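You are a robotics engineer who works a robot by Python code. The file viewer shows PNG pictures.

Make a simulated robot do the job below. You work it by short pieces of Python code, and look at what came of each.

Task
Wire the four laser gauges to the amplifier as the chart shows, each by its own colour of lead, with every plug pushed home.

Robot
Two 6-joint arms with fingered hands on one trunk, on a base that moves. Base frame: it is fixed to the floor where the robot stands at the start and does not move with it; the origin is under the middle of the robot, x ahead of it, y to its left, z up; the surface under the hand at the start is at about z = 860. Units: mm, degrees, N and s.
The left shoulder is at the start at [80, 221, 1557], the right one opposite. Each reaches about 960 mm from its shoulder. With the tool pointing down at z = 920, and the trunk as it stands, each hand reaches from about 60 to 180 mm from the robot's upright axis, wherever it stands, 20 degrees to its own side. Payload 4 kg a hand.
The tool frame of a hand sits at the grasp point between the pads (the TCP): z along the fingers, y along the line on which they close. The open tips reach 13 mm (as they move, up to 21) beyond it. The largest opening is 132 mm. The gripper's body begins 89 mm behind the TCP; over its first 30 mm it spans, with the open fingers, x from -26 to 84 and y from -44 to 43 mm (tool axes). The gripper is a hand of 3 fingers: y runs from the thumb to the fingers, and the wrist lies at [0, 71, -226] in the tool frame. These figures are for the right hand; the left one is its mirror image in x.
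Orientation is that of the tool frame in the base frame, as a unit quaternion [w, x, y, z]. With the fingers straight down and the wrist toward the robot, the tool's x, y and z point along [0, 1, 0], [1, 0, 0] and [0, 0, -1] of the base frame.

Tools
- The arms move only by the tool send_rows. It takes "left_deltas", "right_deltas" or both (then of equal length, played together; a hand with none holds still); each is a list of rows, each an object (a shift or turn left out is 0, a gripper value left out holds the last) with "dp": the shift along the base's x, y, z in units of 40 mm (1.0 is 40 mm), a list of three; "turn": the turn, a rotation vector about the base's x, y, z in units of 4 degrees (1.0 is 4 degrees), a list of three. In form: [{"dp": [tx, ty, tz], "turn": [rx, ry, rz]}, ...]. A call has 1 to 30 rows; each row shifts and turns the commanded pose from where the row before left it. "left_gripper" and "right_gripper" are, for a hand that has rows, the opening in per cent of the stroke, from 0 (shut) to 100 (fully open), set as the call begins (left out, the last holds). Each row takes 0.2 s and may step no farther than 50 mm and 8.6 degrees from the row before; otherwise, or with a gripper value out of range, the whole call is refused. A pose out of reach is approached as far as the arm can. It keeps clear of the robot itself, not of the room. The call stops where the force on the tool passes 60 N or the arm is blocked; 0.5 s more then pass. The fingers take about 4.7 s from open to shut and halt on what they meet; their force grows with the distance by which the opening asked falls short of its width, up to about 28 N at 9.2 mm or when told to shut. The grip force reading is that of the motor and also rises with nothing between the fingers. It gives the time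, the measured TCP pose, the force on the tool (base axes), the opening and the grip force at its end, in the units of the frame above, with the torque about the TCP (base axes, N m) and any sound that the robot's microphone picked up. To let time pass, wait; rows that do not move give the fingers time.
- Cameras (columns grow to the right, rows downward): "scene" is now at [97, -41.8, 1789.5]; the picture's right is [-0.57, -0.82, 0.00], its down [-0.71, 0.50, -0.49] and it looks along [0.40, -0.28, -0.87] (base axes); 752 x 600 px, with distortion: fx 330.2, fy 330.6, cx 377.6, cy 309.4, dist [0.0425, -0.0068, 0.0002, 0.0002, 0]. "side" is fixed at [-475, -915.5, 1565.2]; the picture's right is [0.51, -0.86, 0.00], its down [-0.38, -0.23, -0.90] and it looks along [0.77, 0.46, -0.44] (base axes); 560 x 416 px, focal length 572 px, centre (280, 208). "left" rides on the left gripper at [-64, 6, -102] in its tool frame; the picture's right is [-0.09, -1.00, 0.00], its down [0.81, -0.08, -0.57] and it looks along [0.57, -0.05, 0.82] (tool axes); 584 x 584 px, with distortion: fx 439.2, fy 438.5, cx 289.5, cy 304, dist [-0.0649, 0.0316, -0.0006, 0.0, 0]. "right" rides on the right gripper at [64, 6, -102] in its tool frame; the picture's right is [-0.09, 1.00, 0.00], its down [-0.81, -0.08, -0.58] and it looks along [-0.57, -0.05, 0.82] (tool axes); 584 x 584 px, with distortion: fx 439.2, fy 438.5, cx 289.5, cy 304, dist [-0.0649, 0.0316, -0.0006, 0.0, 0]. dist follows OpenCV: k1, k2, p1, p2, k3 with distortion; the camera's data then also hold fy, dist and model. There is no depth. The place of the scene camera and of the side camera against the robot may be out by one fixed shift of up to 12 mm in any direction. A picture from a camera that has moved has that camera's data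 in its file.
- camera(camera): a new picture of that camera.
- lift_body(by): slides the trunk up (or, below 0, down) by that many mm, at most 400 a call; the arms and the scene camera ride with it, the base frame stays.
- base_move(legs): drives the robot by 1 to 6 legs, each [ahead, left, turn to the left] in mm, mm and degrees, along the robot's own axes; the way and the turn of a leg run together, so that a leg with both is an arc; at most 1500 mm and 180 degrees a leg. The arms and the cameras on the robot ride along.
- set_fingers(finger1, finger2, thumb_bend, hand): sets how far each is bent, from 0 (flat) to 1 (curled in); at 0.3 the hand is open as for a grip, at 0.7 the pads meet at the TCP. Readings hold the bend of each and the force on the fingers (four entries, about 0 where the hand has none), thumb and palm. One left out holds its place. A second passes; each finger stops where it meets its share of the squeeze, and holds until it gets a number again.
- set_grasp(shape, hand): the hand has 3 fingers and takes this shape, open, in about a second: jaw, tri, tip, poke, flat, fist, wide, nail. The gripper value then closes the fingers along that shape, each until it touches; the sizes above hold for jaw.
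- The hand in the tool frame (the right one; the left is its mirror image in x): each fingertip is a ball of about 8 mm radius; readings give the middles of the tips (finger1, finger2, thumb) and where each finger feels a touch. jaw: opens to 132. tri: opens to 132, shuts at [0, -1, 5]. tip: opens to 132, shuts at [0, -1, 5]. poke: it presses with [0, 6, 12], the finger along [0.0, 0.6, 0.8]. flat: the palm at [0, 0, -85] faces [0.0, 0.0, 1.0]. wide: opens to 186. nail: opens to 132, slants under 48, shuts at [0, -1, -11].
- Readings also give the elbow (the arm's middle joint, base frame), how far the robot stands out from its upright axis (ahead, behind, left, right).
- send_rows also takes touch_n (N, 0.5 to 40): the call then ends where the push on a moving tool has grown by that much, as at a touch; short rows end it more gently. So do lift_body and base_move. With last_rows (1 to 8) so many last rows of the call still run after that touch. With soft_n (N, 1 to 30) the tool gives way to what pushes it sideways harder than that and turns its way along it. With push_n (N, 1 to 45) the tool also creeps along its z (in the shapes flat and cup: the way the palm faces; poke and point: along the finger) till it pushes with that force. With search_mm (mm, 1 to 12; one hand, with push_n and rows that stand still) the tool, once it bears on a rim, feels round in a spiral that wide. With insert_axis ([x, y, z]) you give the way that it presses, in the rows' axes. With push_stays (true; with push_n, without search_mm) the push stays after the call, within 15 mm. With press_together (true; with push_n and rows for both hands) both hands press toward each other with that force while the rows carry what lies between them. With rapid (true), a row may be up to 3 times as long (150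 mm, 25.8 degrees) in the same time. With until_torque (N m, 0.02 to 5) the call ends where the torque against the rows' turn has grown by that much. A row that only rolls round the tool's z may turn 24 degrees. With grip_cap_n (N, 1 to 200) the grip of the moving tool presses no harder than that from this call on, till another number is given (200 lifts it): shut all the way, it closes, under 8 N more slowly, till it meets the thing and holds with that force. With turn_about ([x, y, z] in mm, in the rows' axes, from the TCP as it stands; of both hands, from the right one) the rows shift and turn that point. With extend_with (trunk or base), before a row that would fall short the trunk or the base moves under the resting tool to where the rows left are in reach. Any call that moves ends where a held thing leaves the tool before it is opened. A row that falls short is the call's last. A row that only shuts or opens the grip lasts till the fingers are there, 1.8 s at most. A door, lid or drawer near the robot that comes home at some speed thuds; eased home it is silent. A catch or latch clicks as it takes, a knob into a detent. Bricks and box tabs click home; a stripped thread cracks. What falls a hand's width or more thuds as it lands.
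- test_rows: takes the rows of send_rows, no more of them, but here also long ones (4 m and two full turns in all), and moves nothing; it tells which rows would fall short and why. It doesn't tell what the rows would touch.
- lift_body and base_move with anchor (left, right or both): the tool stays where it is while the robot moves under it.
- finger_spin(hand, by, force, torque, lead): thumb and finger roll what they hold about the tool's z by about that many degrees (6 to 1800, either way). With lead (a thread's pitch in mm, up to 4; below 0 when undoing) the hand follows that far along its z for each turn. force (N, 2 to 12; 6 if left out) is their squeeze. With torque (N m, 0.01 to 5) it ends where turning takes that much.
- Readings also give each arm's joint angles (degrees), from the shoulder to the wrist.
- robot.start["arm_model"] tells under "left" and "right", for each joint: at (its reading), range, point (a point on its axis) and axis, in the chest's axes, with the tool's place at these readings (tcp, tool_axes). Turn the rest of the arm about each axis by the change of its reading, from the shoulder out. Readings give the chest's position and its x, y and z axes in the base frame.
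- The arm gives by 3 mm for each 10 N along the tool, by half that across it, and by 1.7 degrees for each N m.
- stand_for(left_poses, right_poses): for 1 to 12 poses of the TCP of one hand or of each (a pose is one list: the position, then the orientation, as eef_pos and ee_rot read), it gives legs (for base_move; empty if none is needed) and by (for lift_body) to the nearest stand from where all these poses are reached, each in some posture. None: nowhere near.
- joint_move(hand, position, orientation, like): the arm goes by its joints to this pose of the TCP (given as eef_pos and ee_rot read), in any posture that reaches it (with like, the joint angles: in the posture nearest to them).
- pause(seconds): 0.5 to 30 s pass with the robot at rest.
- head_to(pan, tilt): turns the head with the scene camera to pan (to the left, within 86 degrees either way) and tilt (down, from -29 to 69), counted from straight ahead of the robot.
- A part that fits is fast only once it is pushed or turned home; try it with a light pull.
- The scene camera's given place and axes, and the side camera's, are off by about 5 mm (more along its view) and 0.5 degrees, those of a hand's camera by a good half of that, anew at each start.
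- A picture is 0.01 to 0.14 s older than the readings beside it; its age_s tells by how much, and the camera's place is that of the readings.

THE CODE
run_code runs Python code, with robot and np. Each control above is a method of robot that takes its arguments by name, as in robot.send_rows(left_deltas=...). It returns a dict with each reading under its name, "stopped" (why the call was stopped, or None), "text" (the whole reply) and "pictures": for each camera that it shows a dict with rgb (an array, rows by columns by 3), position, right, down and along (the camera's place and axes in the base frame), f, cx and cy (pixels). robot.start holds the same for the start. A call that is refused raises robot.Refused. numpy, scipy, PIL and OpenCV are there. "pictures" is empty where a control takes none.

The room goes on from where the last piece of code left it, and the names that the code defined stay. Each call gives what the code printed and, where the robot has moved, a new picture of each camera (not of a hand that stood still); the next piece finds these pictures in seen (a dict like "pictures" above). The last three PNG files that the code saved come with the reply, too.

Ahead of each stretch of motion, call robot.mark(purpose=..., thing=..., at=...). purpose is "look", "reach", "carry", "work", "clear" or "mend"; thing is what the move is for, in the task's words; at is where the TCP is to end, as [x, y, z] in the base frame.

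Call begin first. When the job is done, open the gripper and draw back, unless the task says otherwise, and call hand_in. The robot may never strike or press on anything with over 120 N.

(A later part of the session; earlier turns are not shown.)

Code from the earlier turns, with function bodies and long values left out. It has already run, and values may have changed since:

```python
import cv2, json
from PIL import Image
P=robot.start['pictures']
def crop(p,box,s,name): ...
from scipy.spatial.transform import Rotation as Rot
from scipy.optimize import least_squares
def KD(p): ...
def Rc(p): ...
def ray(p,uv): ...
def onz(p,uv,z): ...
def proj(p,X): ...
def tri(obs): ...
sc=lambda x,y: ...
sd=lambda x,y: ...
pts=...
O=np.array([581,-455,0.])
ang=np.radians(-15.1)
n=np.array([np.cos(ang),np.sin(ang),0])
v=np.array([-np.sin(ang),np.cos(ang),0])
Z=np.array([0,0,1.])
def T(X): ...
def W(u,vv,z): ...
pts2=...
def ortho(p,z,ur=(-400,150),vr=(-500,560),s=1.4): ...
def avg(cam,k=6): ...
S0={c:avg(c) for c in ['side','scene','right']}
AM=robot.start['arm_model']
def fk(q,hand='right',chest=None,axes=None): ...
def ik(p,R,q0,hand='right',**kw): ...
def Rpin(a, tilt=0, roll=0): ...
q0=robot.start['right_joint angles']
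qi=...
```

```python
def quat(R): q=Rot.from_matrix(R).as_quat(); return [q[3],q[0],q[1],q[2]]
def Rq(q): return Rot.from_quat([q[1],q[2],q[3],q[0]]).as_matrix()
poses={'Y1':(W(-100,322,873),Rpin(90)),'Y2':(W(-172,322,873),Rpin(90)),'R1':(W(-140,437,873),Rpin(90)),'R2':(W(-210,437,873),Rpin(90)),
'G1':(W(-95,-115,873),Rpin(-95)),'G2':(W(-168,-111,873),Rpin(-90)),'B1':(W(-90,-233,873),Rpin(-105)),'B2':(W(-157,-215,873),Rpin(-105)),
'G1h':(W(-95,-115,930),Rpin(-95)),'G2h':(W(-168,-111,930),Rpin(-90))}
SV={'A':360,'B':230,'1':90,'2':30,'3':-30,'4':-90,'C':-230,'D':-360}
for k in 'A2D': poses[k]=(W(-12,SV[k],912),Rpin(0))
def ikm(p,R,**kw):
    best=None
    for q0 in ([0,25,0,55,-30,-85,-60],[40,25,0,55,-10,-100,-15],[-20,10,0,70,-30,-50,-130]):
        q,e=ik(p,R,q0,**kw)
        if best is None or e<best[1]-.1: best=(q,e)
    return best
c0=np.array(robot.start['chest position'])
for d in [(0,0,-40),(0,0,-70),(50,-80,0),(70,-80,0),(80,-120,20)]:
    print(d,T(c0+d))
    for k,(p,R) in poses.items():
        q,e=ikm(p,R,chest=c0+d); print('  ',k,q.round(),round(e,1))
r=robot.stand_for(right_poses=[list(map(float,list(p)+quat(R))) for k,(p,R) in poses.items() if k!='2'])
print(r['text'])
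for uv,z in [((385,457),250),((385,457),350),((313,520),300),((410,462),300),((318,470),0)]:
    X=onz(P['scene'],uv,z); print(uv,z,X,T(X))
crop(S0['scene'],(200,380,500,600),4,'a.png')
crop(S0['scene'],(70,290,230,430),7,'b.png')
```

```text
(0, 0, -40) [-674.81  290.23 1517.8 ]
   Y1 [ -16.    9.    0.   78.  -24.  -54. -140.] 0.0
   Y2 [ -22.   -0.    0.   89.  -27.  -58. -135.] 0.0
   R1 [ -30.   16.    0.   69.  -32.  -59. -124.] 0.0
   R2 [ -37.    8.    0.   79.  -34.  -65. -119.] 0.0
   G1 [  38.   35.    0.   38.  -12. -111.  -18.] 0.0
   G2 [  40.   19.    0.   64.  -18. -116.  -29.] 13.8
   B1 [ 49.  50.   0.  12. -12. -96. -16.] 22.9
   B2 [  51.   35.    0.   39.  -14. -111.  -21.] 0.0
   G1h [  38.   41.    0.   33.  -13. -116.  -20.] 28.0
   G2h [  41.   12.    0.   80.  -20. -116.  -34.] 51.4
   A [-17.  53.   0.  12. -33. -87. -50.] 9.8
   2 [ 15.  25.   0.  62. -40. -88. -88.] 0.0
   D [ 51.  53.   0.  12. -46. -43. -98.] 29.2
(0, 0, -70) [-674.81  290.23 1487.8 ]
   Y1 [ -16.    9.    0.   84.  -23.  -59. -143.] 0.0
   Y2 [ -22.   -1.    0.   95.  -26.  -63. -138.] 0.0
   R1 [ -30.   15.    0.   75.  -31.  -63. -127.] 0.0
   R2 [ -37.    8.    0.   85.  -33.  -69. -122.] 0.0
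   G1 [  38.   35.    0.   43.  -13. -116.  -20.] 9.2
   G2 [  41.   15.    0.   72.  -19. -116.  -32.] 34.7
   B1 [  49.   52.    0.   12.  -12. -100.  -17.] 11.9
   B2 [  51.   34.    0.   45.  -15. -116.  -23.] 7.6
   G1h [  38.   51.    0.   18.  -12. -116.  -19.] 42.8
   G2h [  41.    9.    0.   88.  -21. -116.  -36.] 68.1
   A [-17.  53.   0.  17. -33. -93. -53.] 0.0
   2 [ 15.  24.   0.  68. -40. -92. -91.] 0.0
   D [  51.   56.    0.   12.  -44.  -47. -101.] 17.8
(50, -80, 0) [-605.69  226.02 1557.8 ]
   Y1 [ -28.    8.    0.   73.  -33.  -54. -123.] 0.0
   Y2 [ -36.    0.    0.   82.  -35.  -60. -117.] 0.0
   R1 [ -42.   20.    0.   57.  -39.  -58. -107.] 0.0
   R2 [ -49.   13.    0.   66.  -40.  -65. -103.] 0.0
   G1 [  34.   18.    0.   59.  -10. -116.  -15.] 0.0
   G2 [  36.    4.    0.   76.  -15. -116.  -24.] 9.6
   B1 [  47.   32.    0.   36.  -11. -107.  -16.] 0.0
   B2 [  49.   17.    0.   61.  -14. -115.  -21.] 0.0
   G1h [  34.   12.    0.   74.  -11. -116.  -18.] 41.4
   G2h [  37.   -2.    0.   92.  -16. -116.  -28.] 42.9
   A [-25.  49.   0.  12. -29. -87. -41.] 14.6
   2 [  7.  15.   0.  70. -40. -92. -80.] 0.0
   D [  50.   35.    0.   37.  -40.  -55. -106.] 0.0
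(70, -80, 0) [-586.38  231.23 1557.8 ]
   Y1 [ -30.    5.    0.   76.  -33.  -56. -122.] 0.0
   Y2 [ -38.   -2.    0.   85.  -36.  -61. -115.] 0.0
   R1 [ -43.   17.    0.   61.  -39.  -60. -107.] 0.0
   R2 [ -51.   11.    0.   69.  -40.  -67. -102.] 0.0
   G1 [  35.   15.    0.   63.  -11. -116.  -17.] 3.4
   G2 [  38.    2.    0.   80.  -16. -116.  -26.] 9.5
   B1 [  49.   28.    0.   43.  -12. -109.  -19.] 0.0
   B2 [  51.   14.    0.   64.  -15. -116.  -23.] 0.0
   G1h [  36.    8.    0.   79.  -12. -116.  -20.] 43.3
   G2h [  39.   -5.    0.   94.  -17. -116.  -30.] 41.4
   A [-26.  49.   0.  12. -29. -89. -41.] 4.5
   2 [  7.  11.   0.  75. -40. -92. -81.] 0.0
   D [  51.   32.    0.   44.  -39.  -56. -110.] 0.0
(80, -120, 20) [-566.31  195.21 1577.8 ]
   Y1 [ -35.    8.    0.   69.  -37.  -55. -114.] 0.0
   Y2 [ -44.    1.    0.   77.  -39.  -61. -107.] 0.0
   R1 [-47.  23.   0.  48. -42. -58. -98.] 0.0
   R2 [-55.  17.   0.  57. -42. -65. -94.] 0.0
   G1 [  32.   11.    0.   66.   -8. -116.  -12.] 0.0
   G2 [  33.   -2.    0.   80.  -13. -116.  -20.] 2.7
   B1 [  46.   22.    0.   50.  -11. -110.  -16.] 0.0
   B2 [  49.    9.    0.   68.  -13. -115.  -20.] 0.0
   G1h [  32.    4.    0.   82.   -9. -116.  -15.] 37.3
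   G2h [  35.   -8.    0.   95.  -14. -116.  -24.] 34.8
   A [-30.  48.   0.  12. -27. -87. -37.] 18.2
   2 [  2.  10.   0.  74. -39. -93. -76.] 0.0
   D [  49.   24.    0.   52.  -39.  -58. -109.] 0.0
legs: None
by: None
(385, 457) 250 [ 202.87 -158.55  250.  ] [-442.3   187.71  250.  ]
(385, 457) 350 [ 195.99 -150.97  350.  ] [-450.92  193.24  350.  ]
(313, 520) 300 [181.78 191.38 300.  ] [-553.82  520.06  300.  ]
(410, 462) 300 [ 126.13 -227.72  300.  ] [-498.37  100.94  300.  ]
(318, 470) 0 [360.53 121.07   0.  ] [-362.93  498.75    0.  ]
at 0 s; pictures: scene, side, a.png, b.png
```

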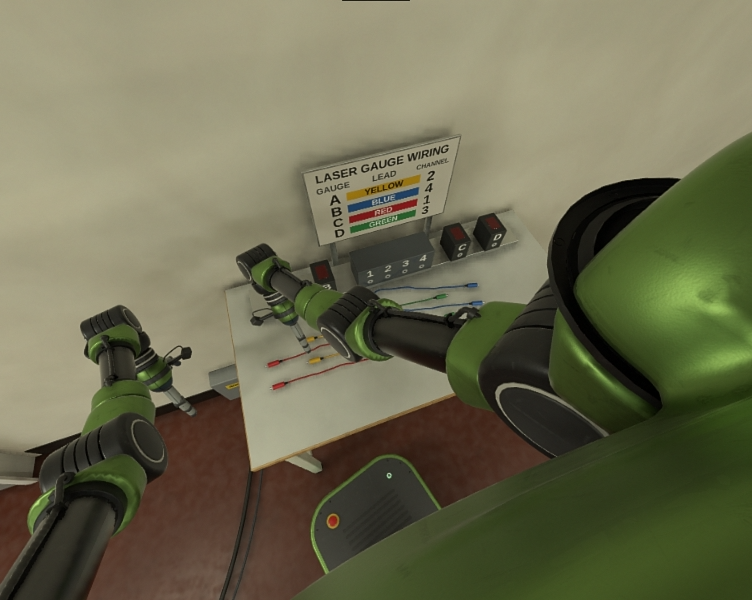

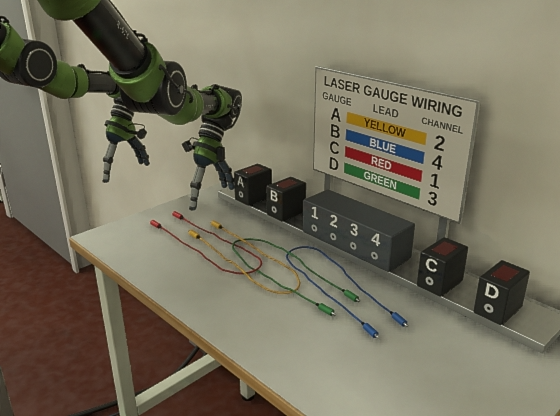

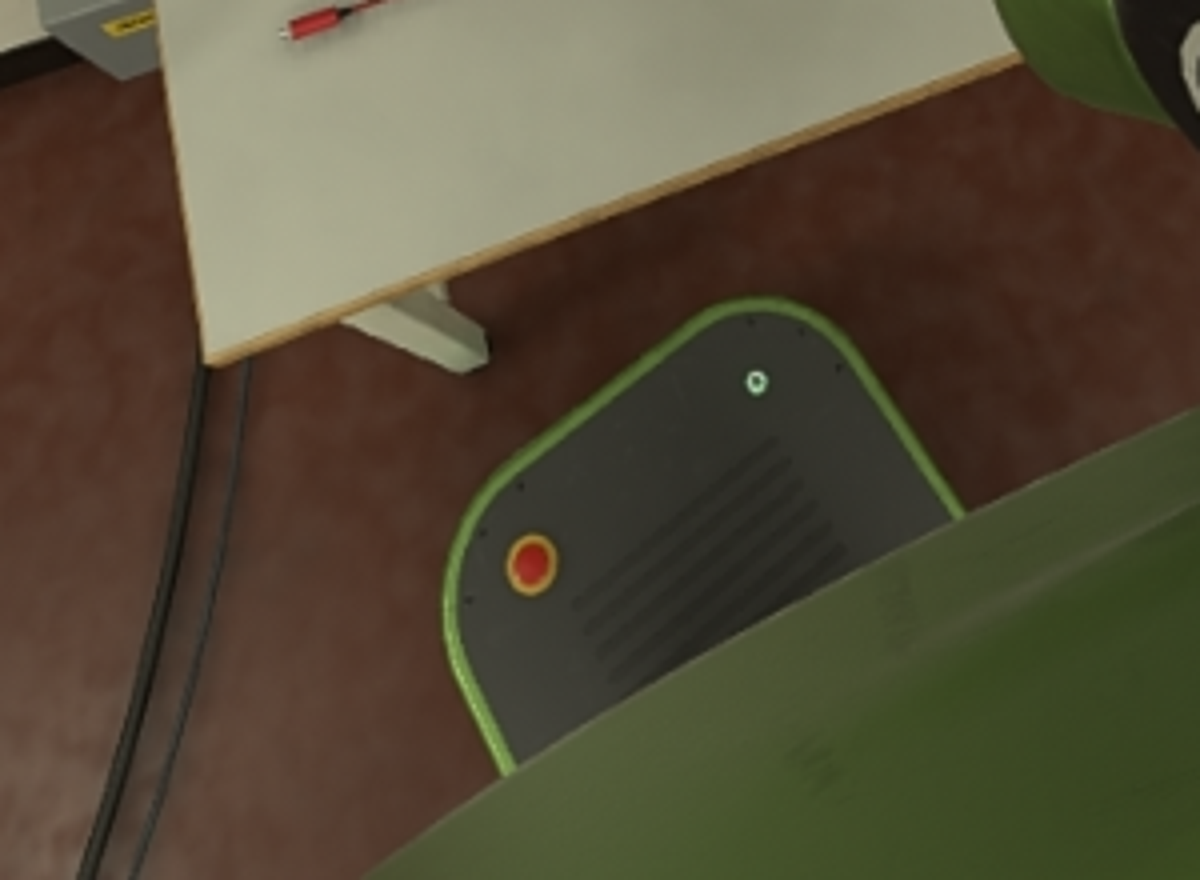

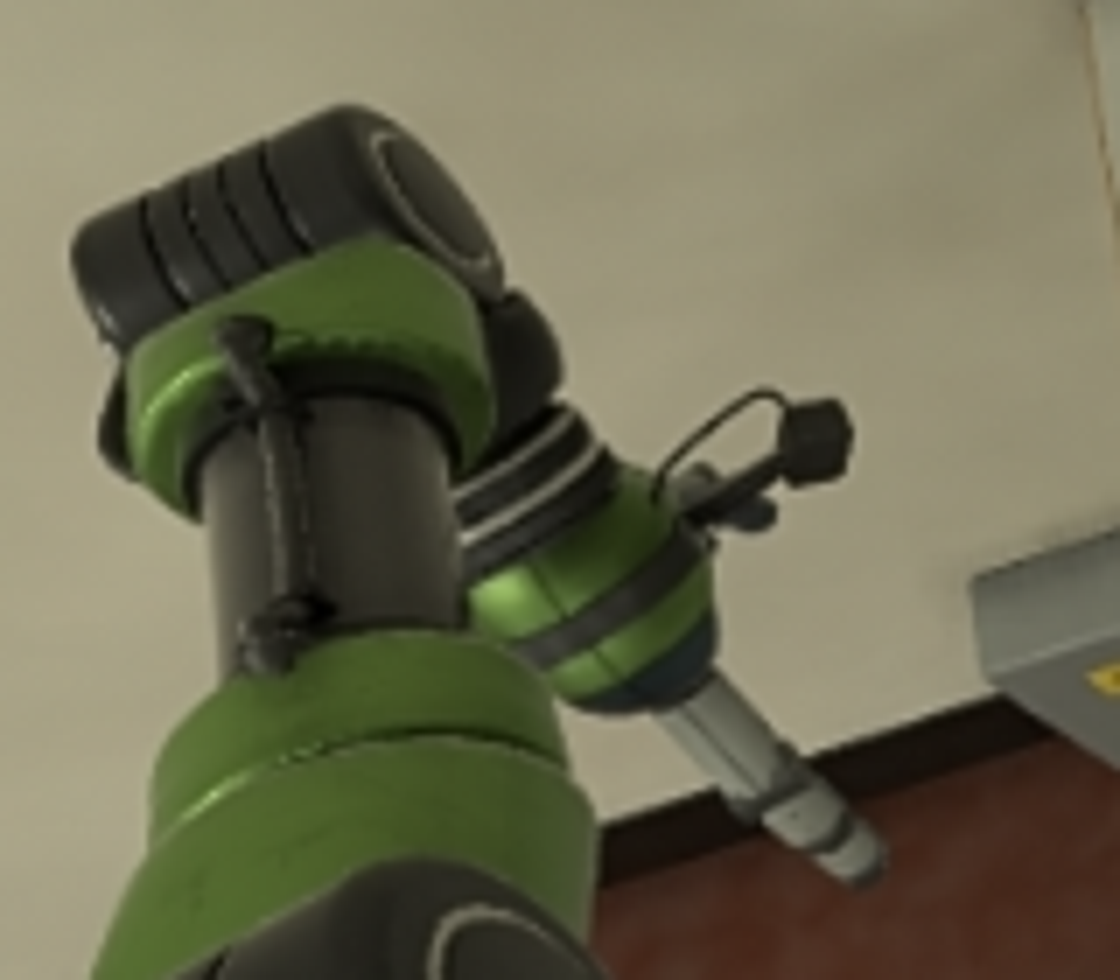

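```python
from scipy.spatial.transform import Slerp
from scipy.interpolate import PchipInterpolator
from scipy.ndimage import map_coordinates, gaussian_filter
LAST=robot.start
def cur(hand='right'): return np.array(LAST[hand+'_eef_pos'],float),Rq(LAST[hand+'_ee_rot'])
def mkrows(wps,hand='right',step=30,astep=7,start=None,ease=True,nmin=1):
    p0,R0=start if start is not None else cur(hand)
    ps=[p0]+[np.array(w[0],float) for w in wps]; Rs=[R0]
    for w in wps: Rs.append(Rs[-1] if w[1] is None else w[1])
    s=[0]
    for i in range(1,len(ps)):
        a=np.degrees(Rot.from_matrix(Rs[i]@Rs[i-1].T).magnitude())
        s.append(s[-1]+max(np.linalg.norm(ps[i]-ps[i-1])/step,a/astep,1e-3))
    s=np.array(s); fp=PchipInterpolator(s,np.array(ps)); fr=Slerp(s,Rot.from_matrix(np.array(Rs)))
    N=max(nmin,int(np.ceil(s[-1]+(2 if ease else 0))))
    w=np.ones(N)
    if ease:
        for i in range(N): w[i]=min(1,(i+1)/3,(N-i)/3)
    ss=np.clip(np.r_[0,np.cumsum(w)]/w.sum()*s[-1],0,s[-1]); pp=fp(ss); rr=fr(ss)
    return [{'dp':list(map(float,(pp[i+1]-pp[i])/40)),'turn':list(map(float,np.degrees((rr[i+1]*rr[i].inv()).as_rotvec())/4))} for i in range(N)]
def show(r,hand='right'):
    p=np.array(r[hand+'_eef_pos']);R=Rq(r[hand+'_ee_rot']);B=np.array([n,v,Z])
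    d=B@R[:,0]*(-1 if hand=='right' else 1)
    print('t',r['clock'],'stop',r['stopped'],'| uvz',T(p),'head %.2f pitch %.2f yz %.2f'%(np.degrees(np.arctan2(d[1],d[0])),np.degrees(np.arcsin(d[2])),np.degrees(np.arcsin(R[2,1]))),'F',B@np.array(r[hand+'_force']),'M',B@np.array(r[hand+'_moment']),'w',r[hand+'_width'],'g',r[hand+'_grip_force'])
    print('   tips',r[hand+'_fingertips'],'ff',r[hand+'_finger forces'],'q',r[hand+'_joint angles'],'chest',r['chest position'])
    known=[k for k in robot.start]
    for l in r['text'].split('\n'):
        if l.split(':')[0] not in known: print('   >',l)
def send(rows,hand='right',grip=None,**kw):
    global LAST
    a={hand+'_deltas':rows}
    if grip is not None: a[hand+'_gripper']=grip
    LAST=robot.send_rows(**a,**kw); show(LAST,hand); return LAST
def test(rows,hand='right'): print(robot.test_rows(**{hand+'_deltas':rows})['text'])
def mark(purpose,thing,at): robot.mark(purpose=purpose,thing=thing,at=[round(float(x),1) for x in at])
VIEWS={}
def snap(name,hand='right',k=5):
    p=avg(hand,k); p['tcp'],p['R']=cur(hand); p['tips']=np.array(LAST[hand+'_fingertips']); VIEWS[name]=p; return p
snap('s0')
crop(S0['right'],(60,145,140,285),9,'a.png')
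crop(S0['right'],(220,175,300,305),9,'b.png')
rows=mkrows([(W(-96,338,922),Rpin(0)),(W(-100,318,900),Rpin(90))]); print(len(rows)); test(rows)
```

```text
26
every row is in reach
right fingertips at the last pose, as now bent (base frame): [[491.0, -115.0, 897.0], [497.0, -92.0, 897.0], [638.0, -143.0, 897.0]]
at 0 s; pictures: scene, side, a.png, b.png
```

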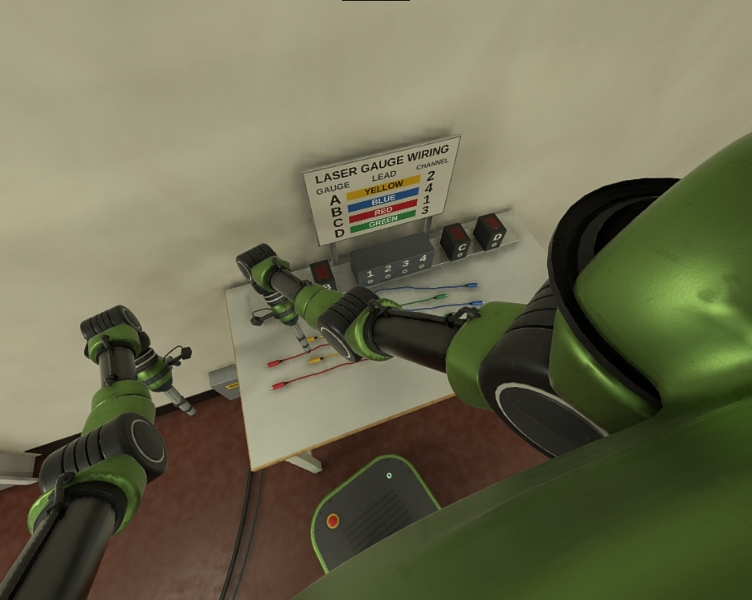

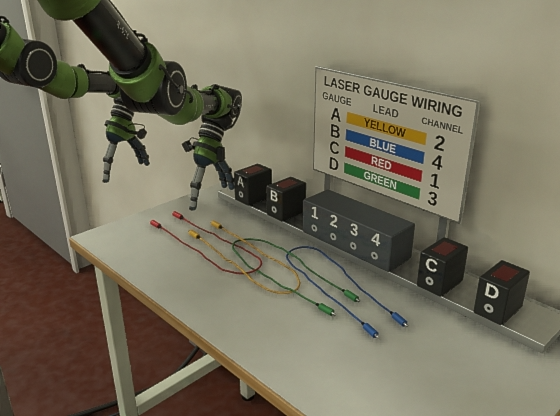

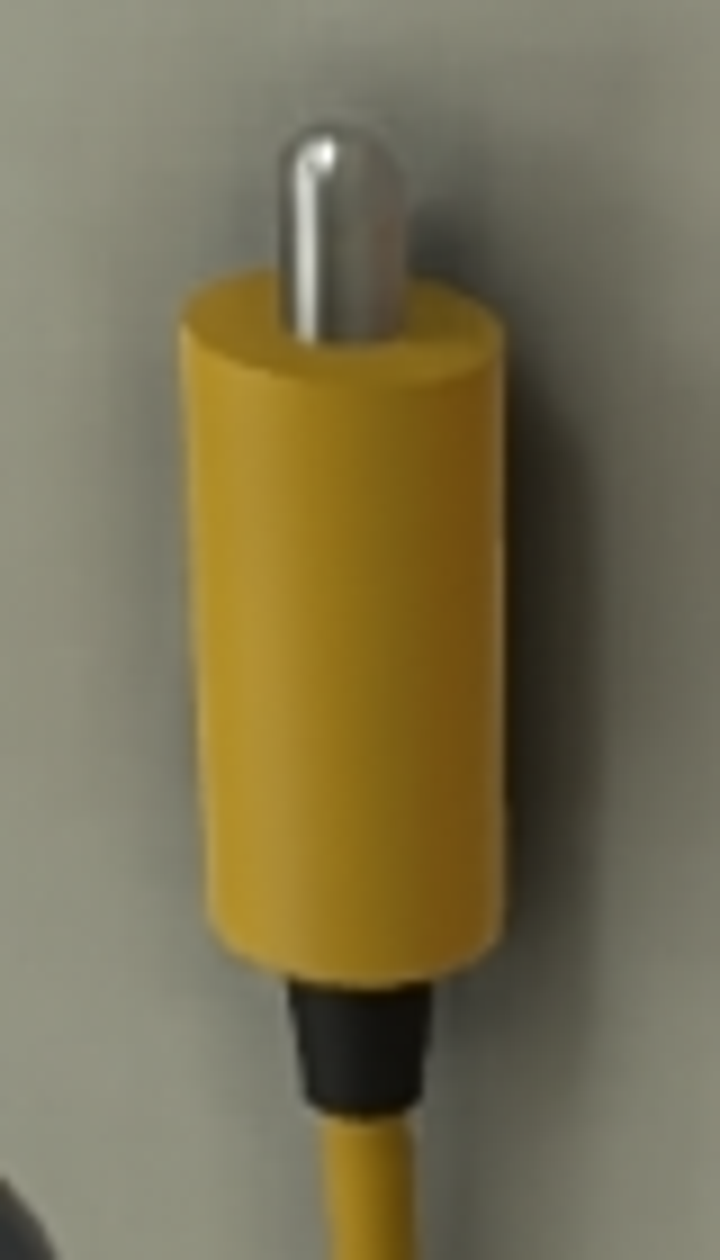

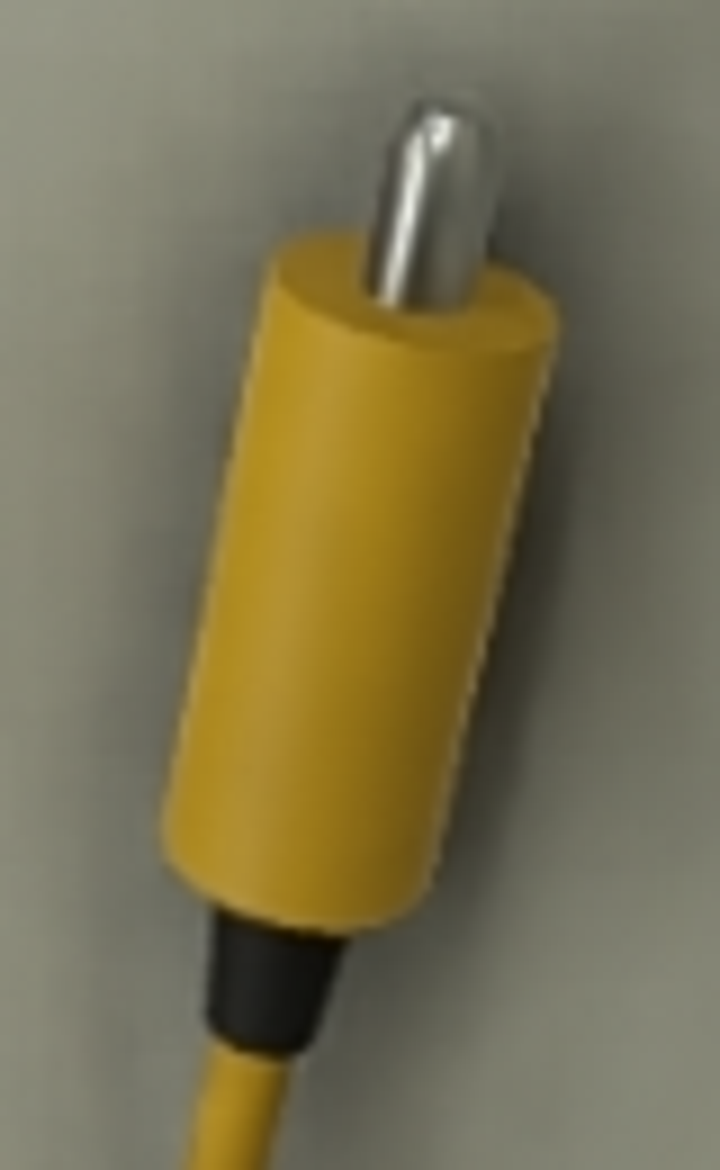

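```python
def colness(p,c):
    I=p['rgbf'] if 'rgbf' in p else p['rgb'].astype(np.float32); R_,G_,B_=I[...,0],I[...,1],I[...,2]
    return {'y':R_-1.15*B_,'r':R_-G_,'g':G_-1.02*R_,'b':B_-.9*R_}[c]
def basis(a):
    e1=np.cross(a,Z+[1e-6,0,0]); e1/=np.linalg.norm(e1); return e1,np.cross(a,e1)
def circ(c,a,r,m=48):
    e1,e2=basis(a); t=np.linspace(0,2*np.pi,m,endpoint=False); return c+r*(np.cos(t)[:,None]*e1+np.sin(t)[:,None]*e2)
from scipy.spatial import ConvexHull
def hull(p,F,a,r,L):
    uv=proj(p,np.vstack([circ(F,a,r),circ(F-a*L,a,r)])); return uv[ConvexHull(uv).vertices]
def sdist(H,pts):
    E=np.roll(H,-1,0)-H; N=np.stack([E[:,1],-E[:,0]],1); N/=np.linalg.norm(N,axis=1)[:,None]
    return ((pts[:,None,:]-H[None])*N[None]).sum(-1).max(1)
def edges(p,c,H,rng=6):
    C=colness(p,c); Hc=np.vstack([H,H[:1]]); s=np.r_[0,np.cumsum(np.linalg.norm(np.diff(Hc,axis=0),axis=1))]
    f=lambda t:np.stack([np.interp(t%s[-1],s,Hc[:,0]),np.interp(t%s[-1],s,Hc[:,1])],-1)
    out=[]; ts=np.arange(-rng-3,rng+3.01,.25)
    for t in np.arange(0,s[-1],2.):
        q=f(t); e=f(t+1)-f(t-1); N=np.array([e[1],-e[0]]); N/=np.linalg.norm(N)
        Q=q+ts[:,None]*N; pr=map_coordinates(C,[Q[:,1],Q[:,0]],order=1)
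        g=pr[:-8]-pr[8:]; g[:8]=0; g[-8:]=0; i=g.argmax()+4
        if i<10 or i>len(ts)-11: continue
        hi,lo=pr[i-10],pr[i+10]
        if hi-lo<20 or lo>.4*hi: continue
        mid=(hi+lo)/2; seg=pr[i-10:i+11]; j=np.where(seg<mid)[0][0]
        tt=ts[i-10+j-1]+.25*(seg[j-1]-mid)/(seg[j-1]-seg[j]); out.append(q+tt*N)
    return np.array(out)
def adir(h,pt=0): h,pt=np.radians([h,pt]); return np.cos(pt)*(np.cos(h)*n+np.sin(h)*v)+np.sin(pt)*Z
PR,PL,PIN=7.25,32.,10.
def fitplug(ps,c,x0,free=(0,1,3),rngs=(12,6,3)):
    # x: u,v,z of the front face, heading, pitch, r, L
    x=np.array(x0,float); free=list(free)
    Hf=lambda p,x:hull(p,W(*x[:3]),adir(x[3],x[4]),x[5],x[6])
    for rng in rngs:
        E=[edges(p,c,Hf(p,x),rng) for p in ps]
        def f(y):
            xx=x.copy(); xx[free]=y; return np.concatenate([sdist(Hf(p,xx),e) for p,e in zip(ps,E)])
        r=least_squares(f,x[free],loss='soft_l1' if rng>3 else 'cauchy',f_scale=.4,diff_step=None); x[free]=r.x
    return x,E,float(np.median(np.abs(r.fun)))
for x0 in ([-100,338,867.3,90,0,7.25,32],[-172,338,867.3,90,0,7.25,32]):
    x,E,e=fitplug([VIEWS['s0']],'y',x0,free=(0,1,3,5,6)); print(x,len(E[0]),e)
mark('reach','yellow lead, first plug',W(-100,317,873))
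send(mkrows([(W(-98,338,924),Rpin(0))]),grip=23)
snap('s1');
```

```text
[-99.6  340.72 867.3   86.82   0.     6.83  31.66] 98 0.06527511521696594
[-169.95  340.93  867.3    87.16    0.      6.85   31.32] 99 0.06061914361391489
t 3.8 stop None | uvz [-99.86 337.85 924.4 ] head -0.19 pitch -0.10 yz -0.13 F [-0.69 -0.5   0.5 ] M [0.01 0.04 0.  ] w 30.1 g 0.0
   tips [[12.2, 23.1, 5.3], [-12.3, 23.3, 3.9], [-0.2, -24.3, 4.4]] ff [0.1, 0.0, 0.0, 0.1, 0.0, 0.0] q [-20.0, 27.6, 0.0, 53.6, -32.8, -104.3, -56.4] chest [4.8, 1.2, 1557.8]
   > right joints allow a turn about the tool's z of: [230.0, -110.0]
at 4 s; pictures: scene, right, side
```

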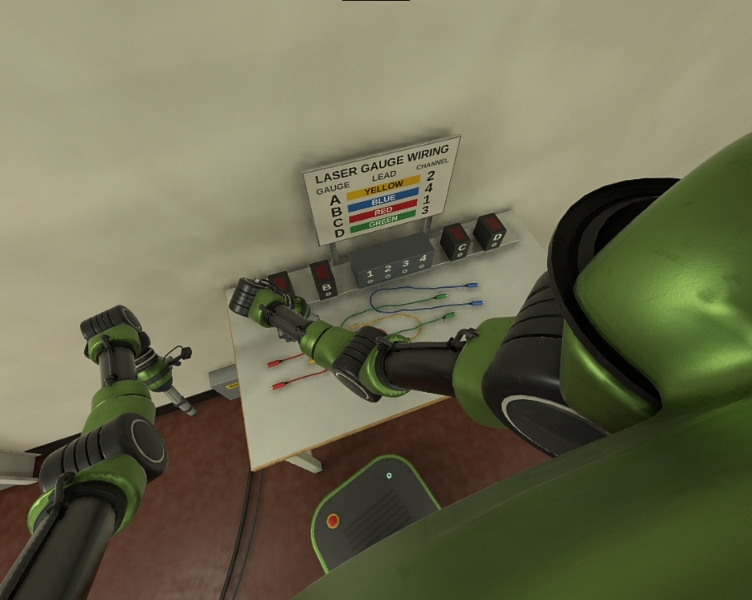

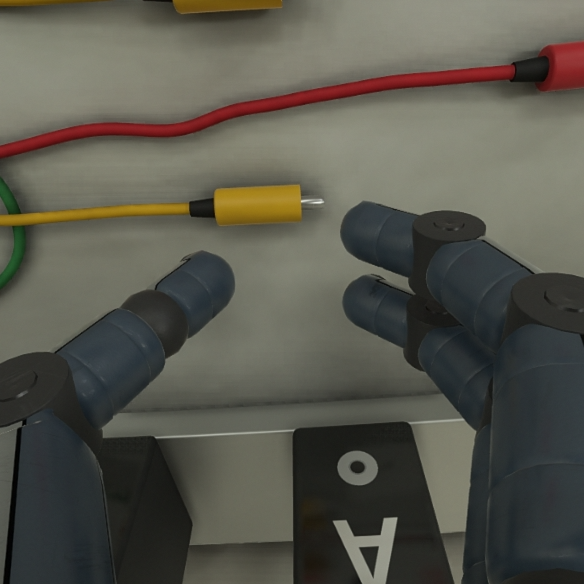

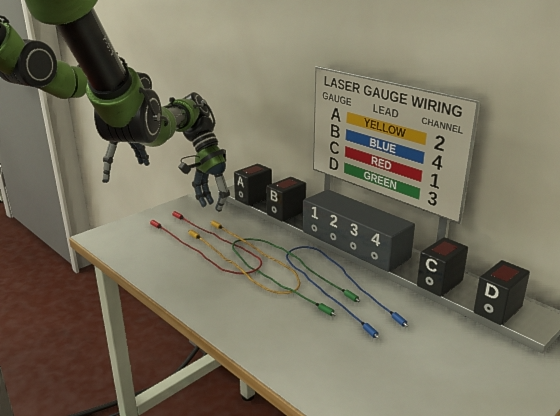

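```python
x,E,e=fitplug([VIEWS['s1']],'y',[-99.6,340.7,867,87,0,7,32],free=(0,1,3,5,6)); print(x,len(E[0]),e)
send(mkrows([(W(-100,318,894),Rpin(87,3))]))
p=snap('s2')
x,E,e=fitplug([p],'y',[-99.6,340.7,867,87,0,7,32],free=(0,1,3,5,6)); print(x,len(E[0]),e)
for k in ['s0','s1','s2']:
    q=VIEWS[k]; print((q['position']-q['tcp'])@q['R'], (q['R'].T@Rc(q)).ravel())
crop(p,(0,0,584,584),2,'a.png')
```

```text
[-100.06  340.76  867.     87.43    0.      6.84   31.92] 121 0.06285357097897659
t 7.4 stop None | uvz [-98.75 314.54 896.2 ] head 87.34 pitch 3.51 yz 0.14 F [ 0.59 -0.26  0.7 ] M [-0.02 -0.03  0.03] w 30.1 g 0.0
   tips [[12.2, 23.1, 5.3], [-12.3, 23.3, 3.9], [-0.2, -24.3, 4.4]] ff [0.1, 0.0, 0.0, 0.1, 0.0, 0.0] q [-14.1, 7.9, 0.0, 77.0, -22.8, -50.5, -137.8] chest [4.3, 0.4, 1556.4]
   > right joints allow a turn about the tool's z of: [320.0, -20.0]
[-99.07 340.98 867.    86.91   0.     6.87  31.02] 116 0.08275463231543814
[  63.44    6.36 -100.72] [-0.09 -0.81 -0.57  1.   -0.08 -0.05  0.   -0.58  0.82]
[  64.64    4.65 -101.2 ] [-0.09 -0.81 -0.57  1.   -0.08 -0.05 -0.   -0.58  0.82]
[ 63.29   6.09 -99.94] [-0.09 -0.82 -0.57  1.   -0.08 -0.05 -0.   -0.57  0.82]
at 7 s; pictures: scene, right, side, a.png
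```

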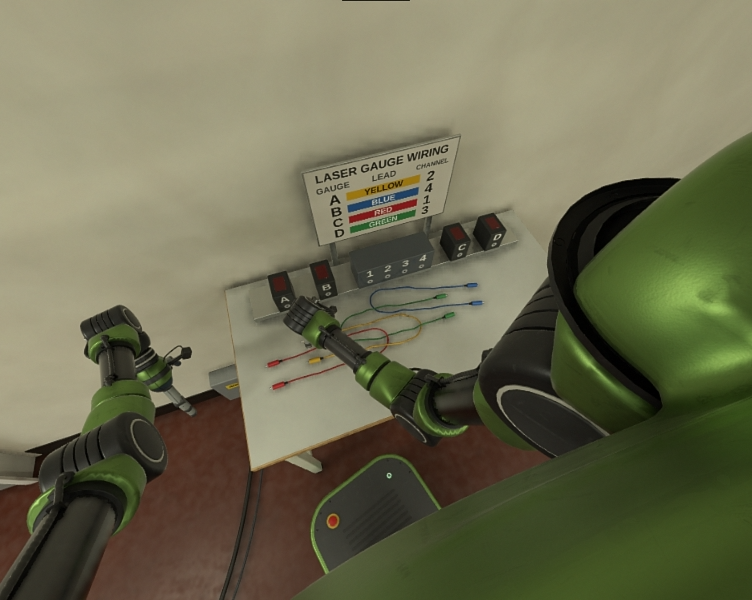

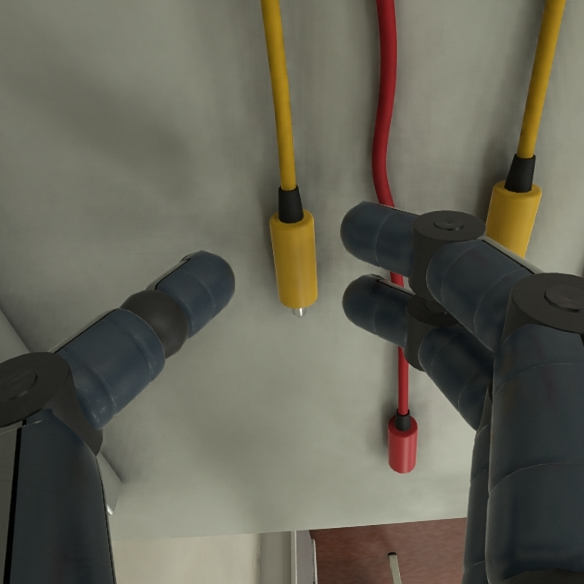

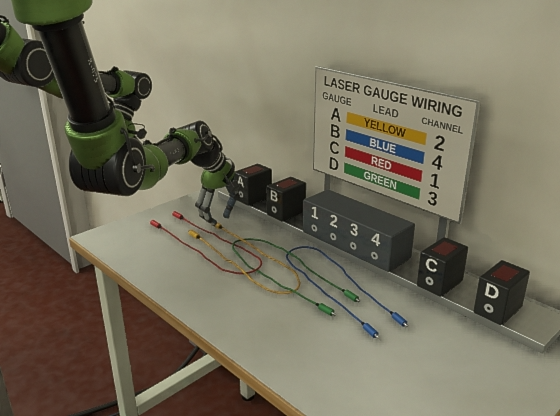

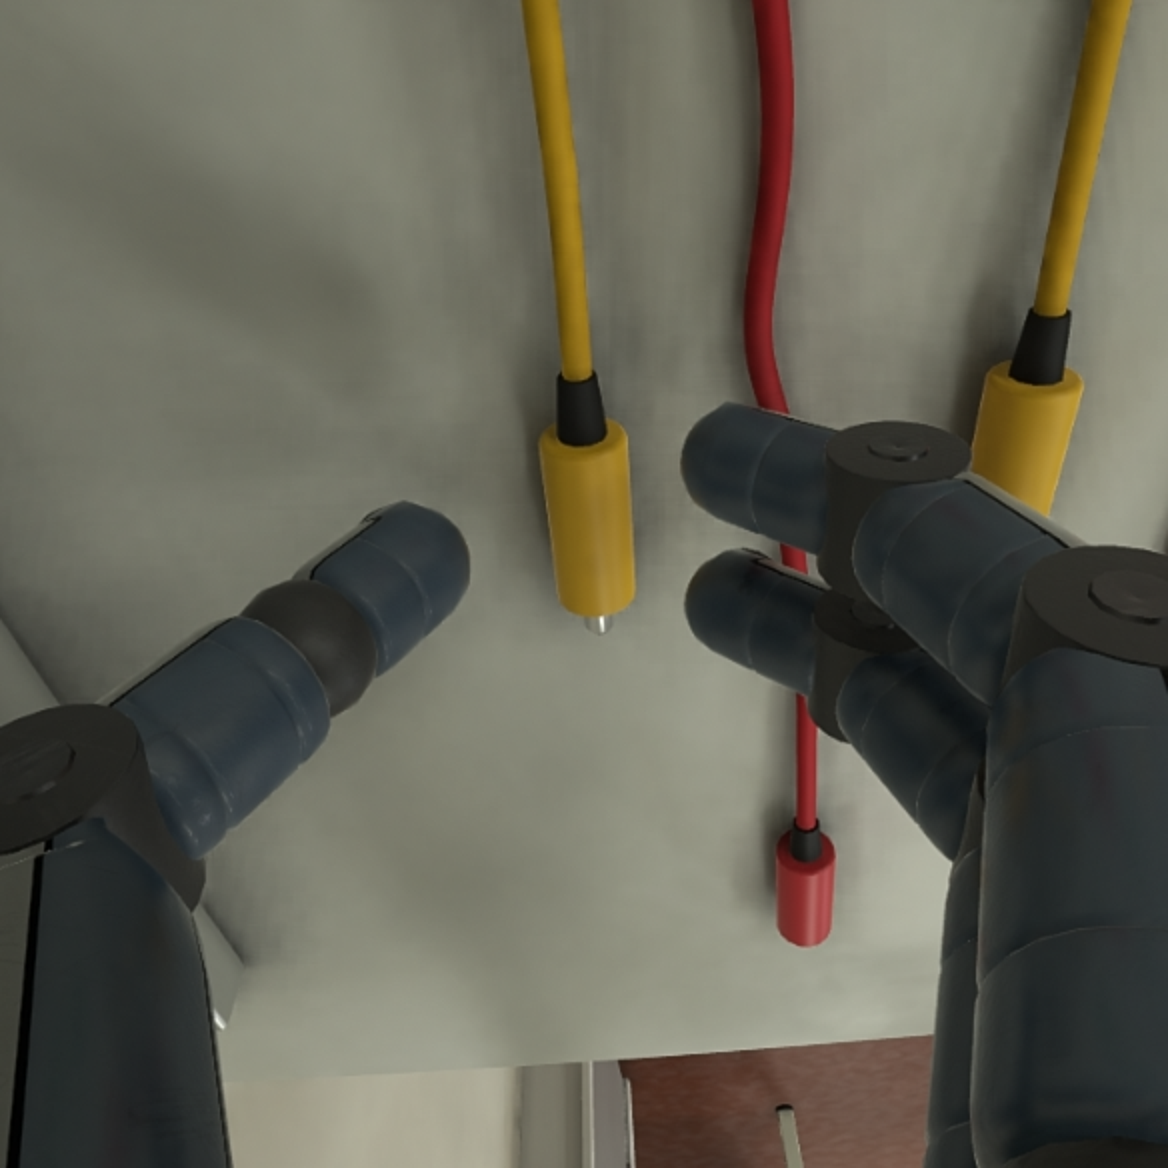

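```python
x,E,e=fitplug([VIEWS[k] for k in ['s0','s1','s2']],'y',[-99.6,340.7,867,87,0,7,32],free=range(7)); print(x,e)
CT={'right':np.array([64,6,-102.]),'left':np.array([-64,6,-102.])}
RT={'right':Rot.from_matrix(np.array([VIEWS[k]['R'].T@Rc(VIEWS[k]) for k in ['s0','s1','s2']])).mean().as_matrix()}
print(RT['right'].round(4).tolist())
def toolpose(p,hand='right'):
    R=Rc(p)@RT[hand].T; return p['position']-R@CT[hand],R
def hp(R,hand='right'):
    d=np.array([n,v,Z])@R[:,0]*(-1 if hand=='right' else 1); return np.degrees([np.arctan2(d[1],d[0]),np.arcsin(d[2]),np.arcsin(R[2,1])])
for k in ['s0','s1','s2']:
    t,R=toolpose(VIEWS[k]); print(k,T(t),hp(R),T(VIEWS[k]['tcp']),hp(VIEWS[k]['R']))
pp,RR,_=fk(LAST['right_joint angles'],chest=LAST['chest position'],axes=LAST['chest axes']); print(T(pp),hp(RR))
from PIL import ImageDraw
def overlay(p,box,s,name,lines=(),dots=()):
    im=Image.fromarray(np.clip((p['rgb']/255.)**.7*255,0,255).astype(np.uint8)).crop(box); im=im.resize((int(im.width*s),int(im.height*s)),Image.BICUBIC); d=ImageDraw.Draw(im)
    tf=lambda a:[tuple(x) for x in (np.atleast_2d(a)+.5-np.array(box[:2]))*s]
    for l,c in lines: q=tf(l); d.line(q+q[:1],fill=c,width=1)
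    for l,c in dots:
        for x,y in tf(l): d.ellipse((x-1.5,y-1.5,x+1.5,y+1.5),fill=c)
    im.save(name)
def ball(p,c,r):
    a=c-p['position']; return proj(p,circ(c,a/np.linalg.norm(a),r))
p=VIEWS['s2']; t,R=toolpose(p)
F=W(*x[:3]);a=adir(x[3],x[4])
overlay(p,(160,170,440,350),5,'a.png',[(ball(p,t+R@c,8),'red') for c in p['tips']]+[(hull(p,F,a,7,32),'cyan'),(ball(p,F+a*7.3,2.7),'cyan')])
p=VIEWS['s1']
overlay(p,(180,165,340,245),8,'b.png',[(hull(p,F,a,7,32),'cyan'),(ball(p,F+a*7.3,2.7),'cyan')])
overlay(p,(290,400,440,520),8,'c.png')
```

```text
[-99.55 340.59 865.81  86.88  -1.27   6.87  32.04] 0.18178291855858308
[[-0.0924, -0.8144, -0.5728], [0.9957, -0.0764, -0.052], [-0.0014, -0.5752, 0.818]]
s0 [-91.14 351.39 941.22] [-74.92  -0.    -0.19] [-91.46 352.03 942.4 ] [-74.9   -0.08  -0.08]
s1 [-100.46  336.46  923.63] [-0.26 -0.07 -0.1 ] [-99.86 337.85 924.4 ] [-0.19 -0.1  -0.13]
s2 [-99.06 315.21 894.05] [87.44  3.4   0.21] [-98.75 314.54 896.2 ] [87.34  3.51  0.14]
[-102.06  313.9   897.23] [87.43  3.48  0.  ]
at 7 s; pictures: a.png, b.png, c.png
```

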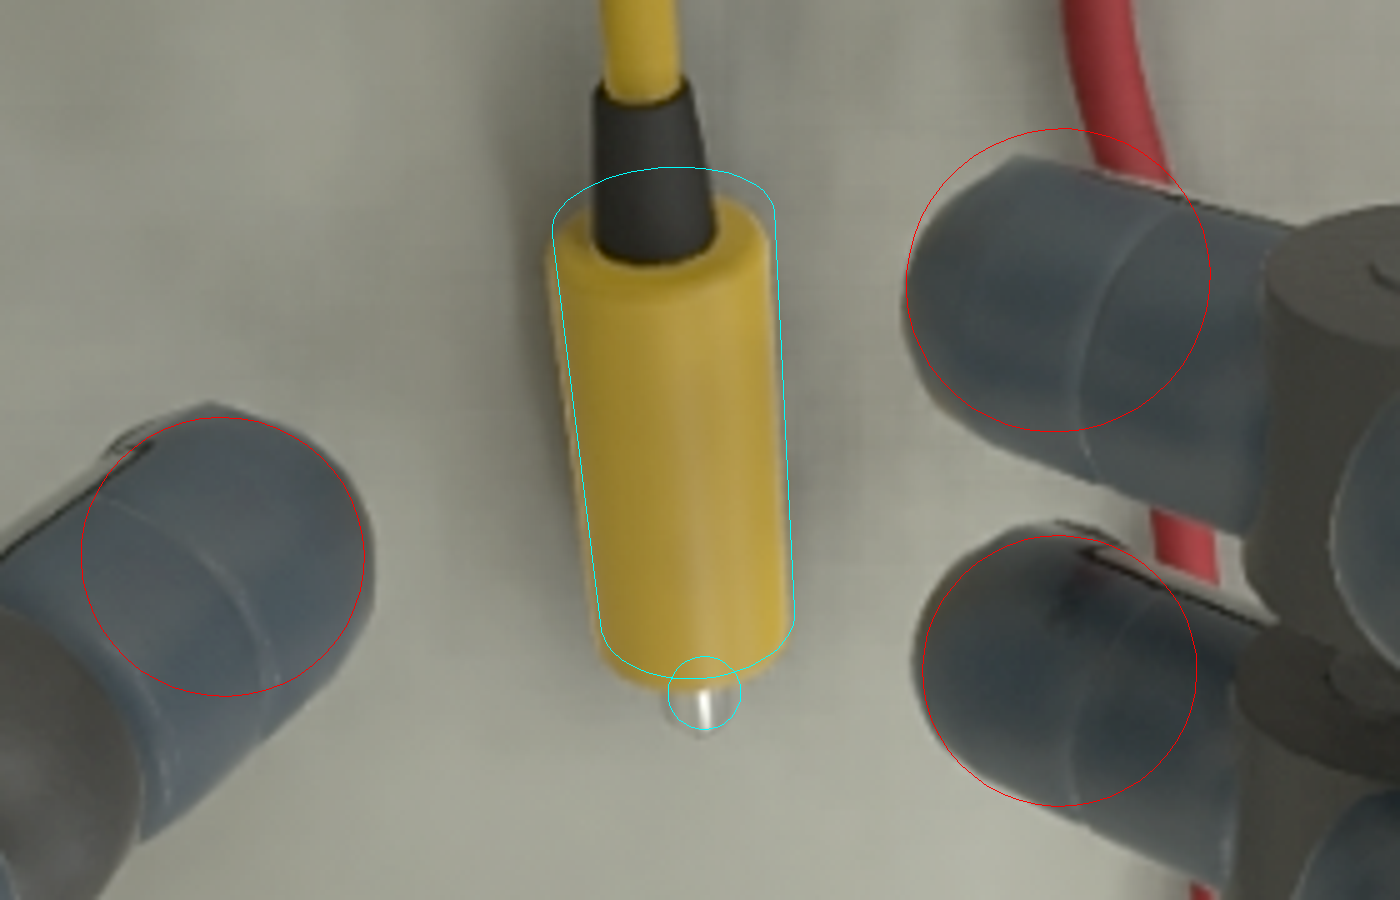

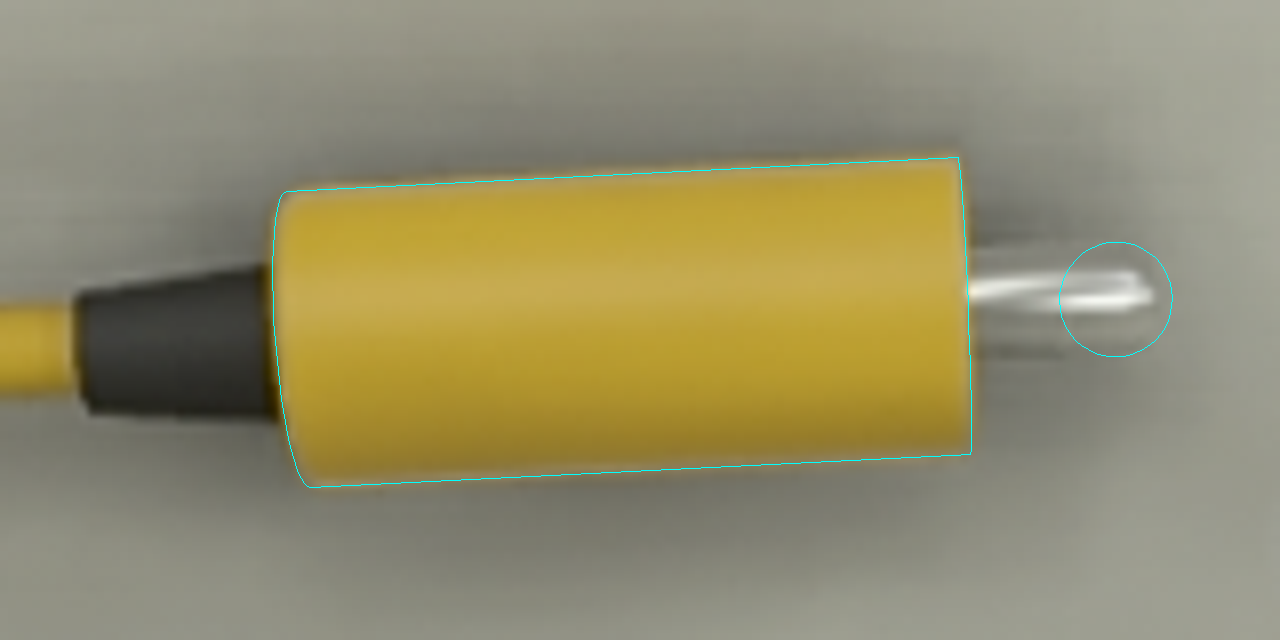

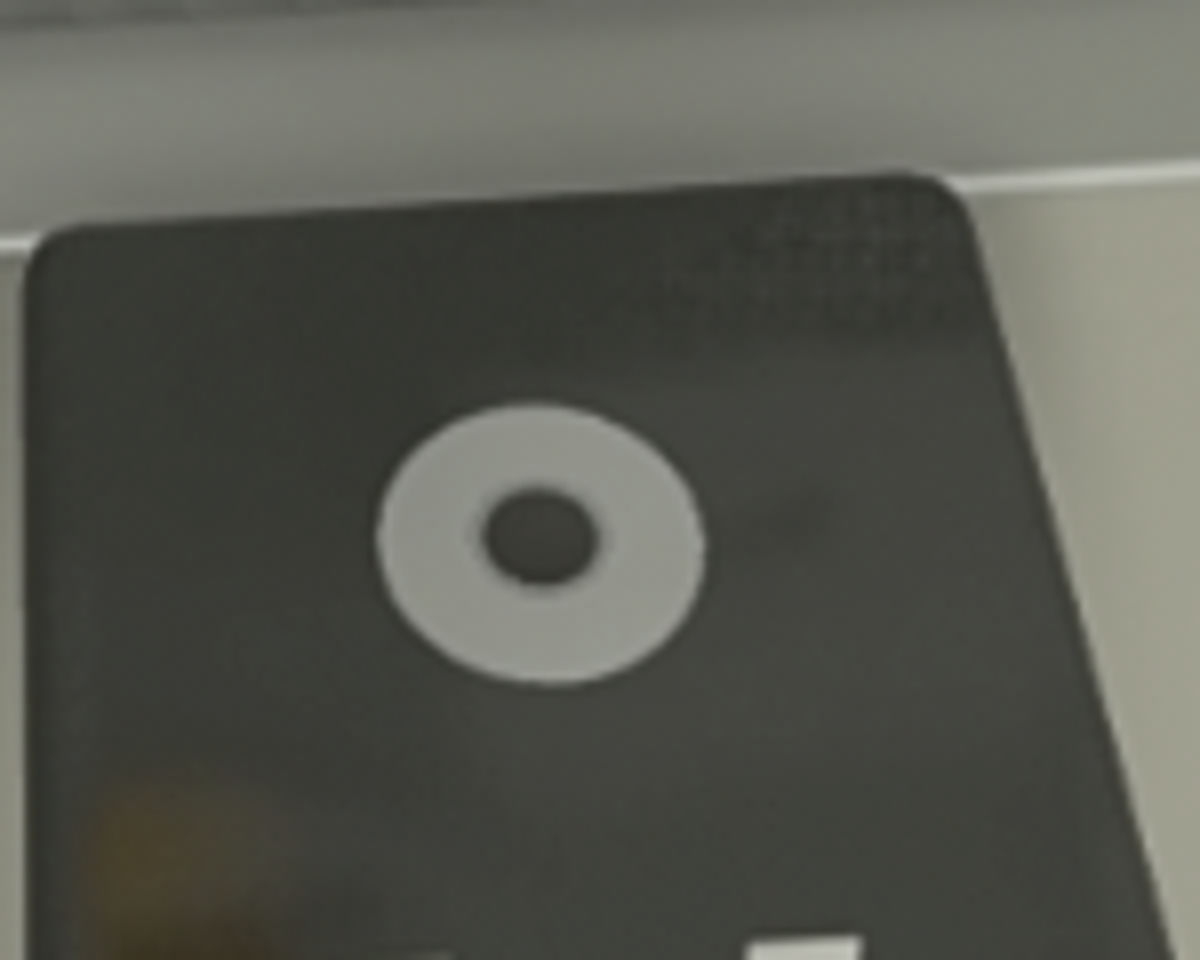

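```python
def drow(d,rv=(0,0,0)): return {'dp':list(map(float,np.array(d)/40)),'turn':list(map(float,np.array(rv)/4))}
def D(du,dv,dz): return n*du+v*dv+Z*dz
t,R=toolpose(VIEWS['s2'])
rows=mkrows([(W(-100.7,319.9,876),Rpin(87,2.8))],start=(t,R),step=6)+[drow(D(0,0,-.8))]*7
send(rows,grip=17,touch_n=2.5)
p=snap('s3'); t,R=toolpose(p); print(T(t),hp(R))
x,E,e=fitplug([p],'y',[-99.6,340.7,866.5,87,0,6.87,31.2],free=(0,1,2,3,6)); print(x,len(E[0]),e,(W(*x[:3])-t)@R,adir(x[3],x[4])@R)
x,E,e=fitplug([p],'y',[-99.6,340.7,866.5,87,0,6.87,31.2],free=range(5)); print(x,len(E[0]),e,(W(*x[:3])-t)@R,adir(x[3],x[4])@R)
overlay(p,(160,170,440,390),5,'a.png',[(hull(p,W(*x[:3]),adir(x[3],x[4]),x[5],x[6]),'cyan')],[(E[0],'red')])
```

```text
t 10.5 stop stopped in row 13 (right hand): the force on the tool changed by as much as was asked; the commanded pose now lies on the row's line, as far along as the tool got | uvz [-101.35  319.95  874.7 ] head 86.87 pitch 2.38 yz -0.03 F [ 0.22 -0.04  0.4 ] M [-0.01  0.02  0.  ] w 23.1 g 0.0
   tips [[11.7, 19.1, 5.0], [-12.0, 18.3, 5.0], [-0.6, -19.8, 3.9]] ff [0.2, 0.0, 0.0, 0.0, 0.1, 0.0] q [-15.5, 9.0, 0.0, 72.2, -26.2, -48.2, -133.4] chest [4.6, 0.4, 1556.3]
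   > right joints allow a turn about the tool's z of: [320.0, -20.0]
   > stopped in row 13 (right hand): the force on the tool changed by as much as was asked; the commanded pose now lies on the row's line, as far along as the tool got
[-102.48  320.21  875.45] [86.82  2.54 -0.12]
[-99.74 340.92 868.47  86.93   0.     6.87  31.15] 133 0.11925235287258573 [-20.5   -1.58   7.9 ] [-1.    0.    0.04]
[-99.72 340.91 868.37  86.84  -0.89   6.87  31.2 ] 131 0.08604439871912284 [-20.48  -1.59   8.  ] [-1.    0.    0.06]
at 11 s; pictures: scene, right, side, a.png
```

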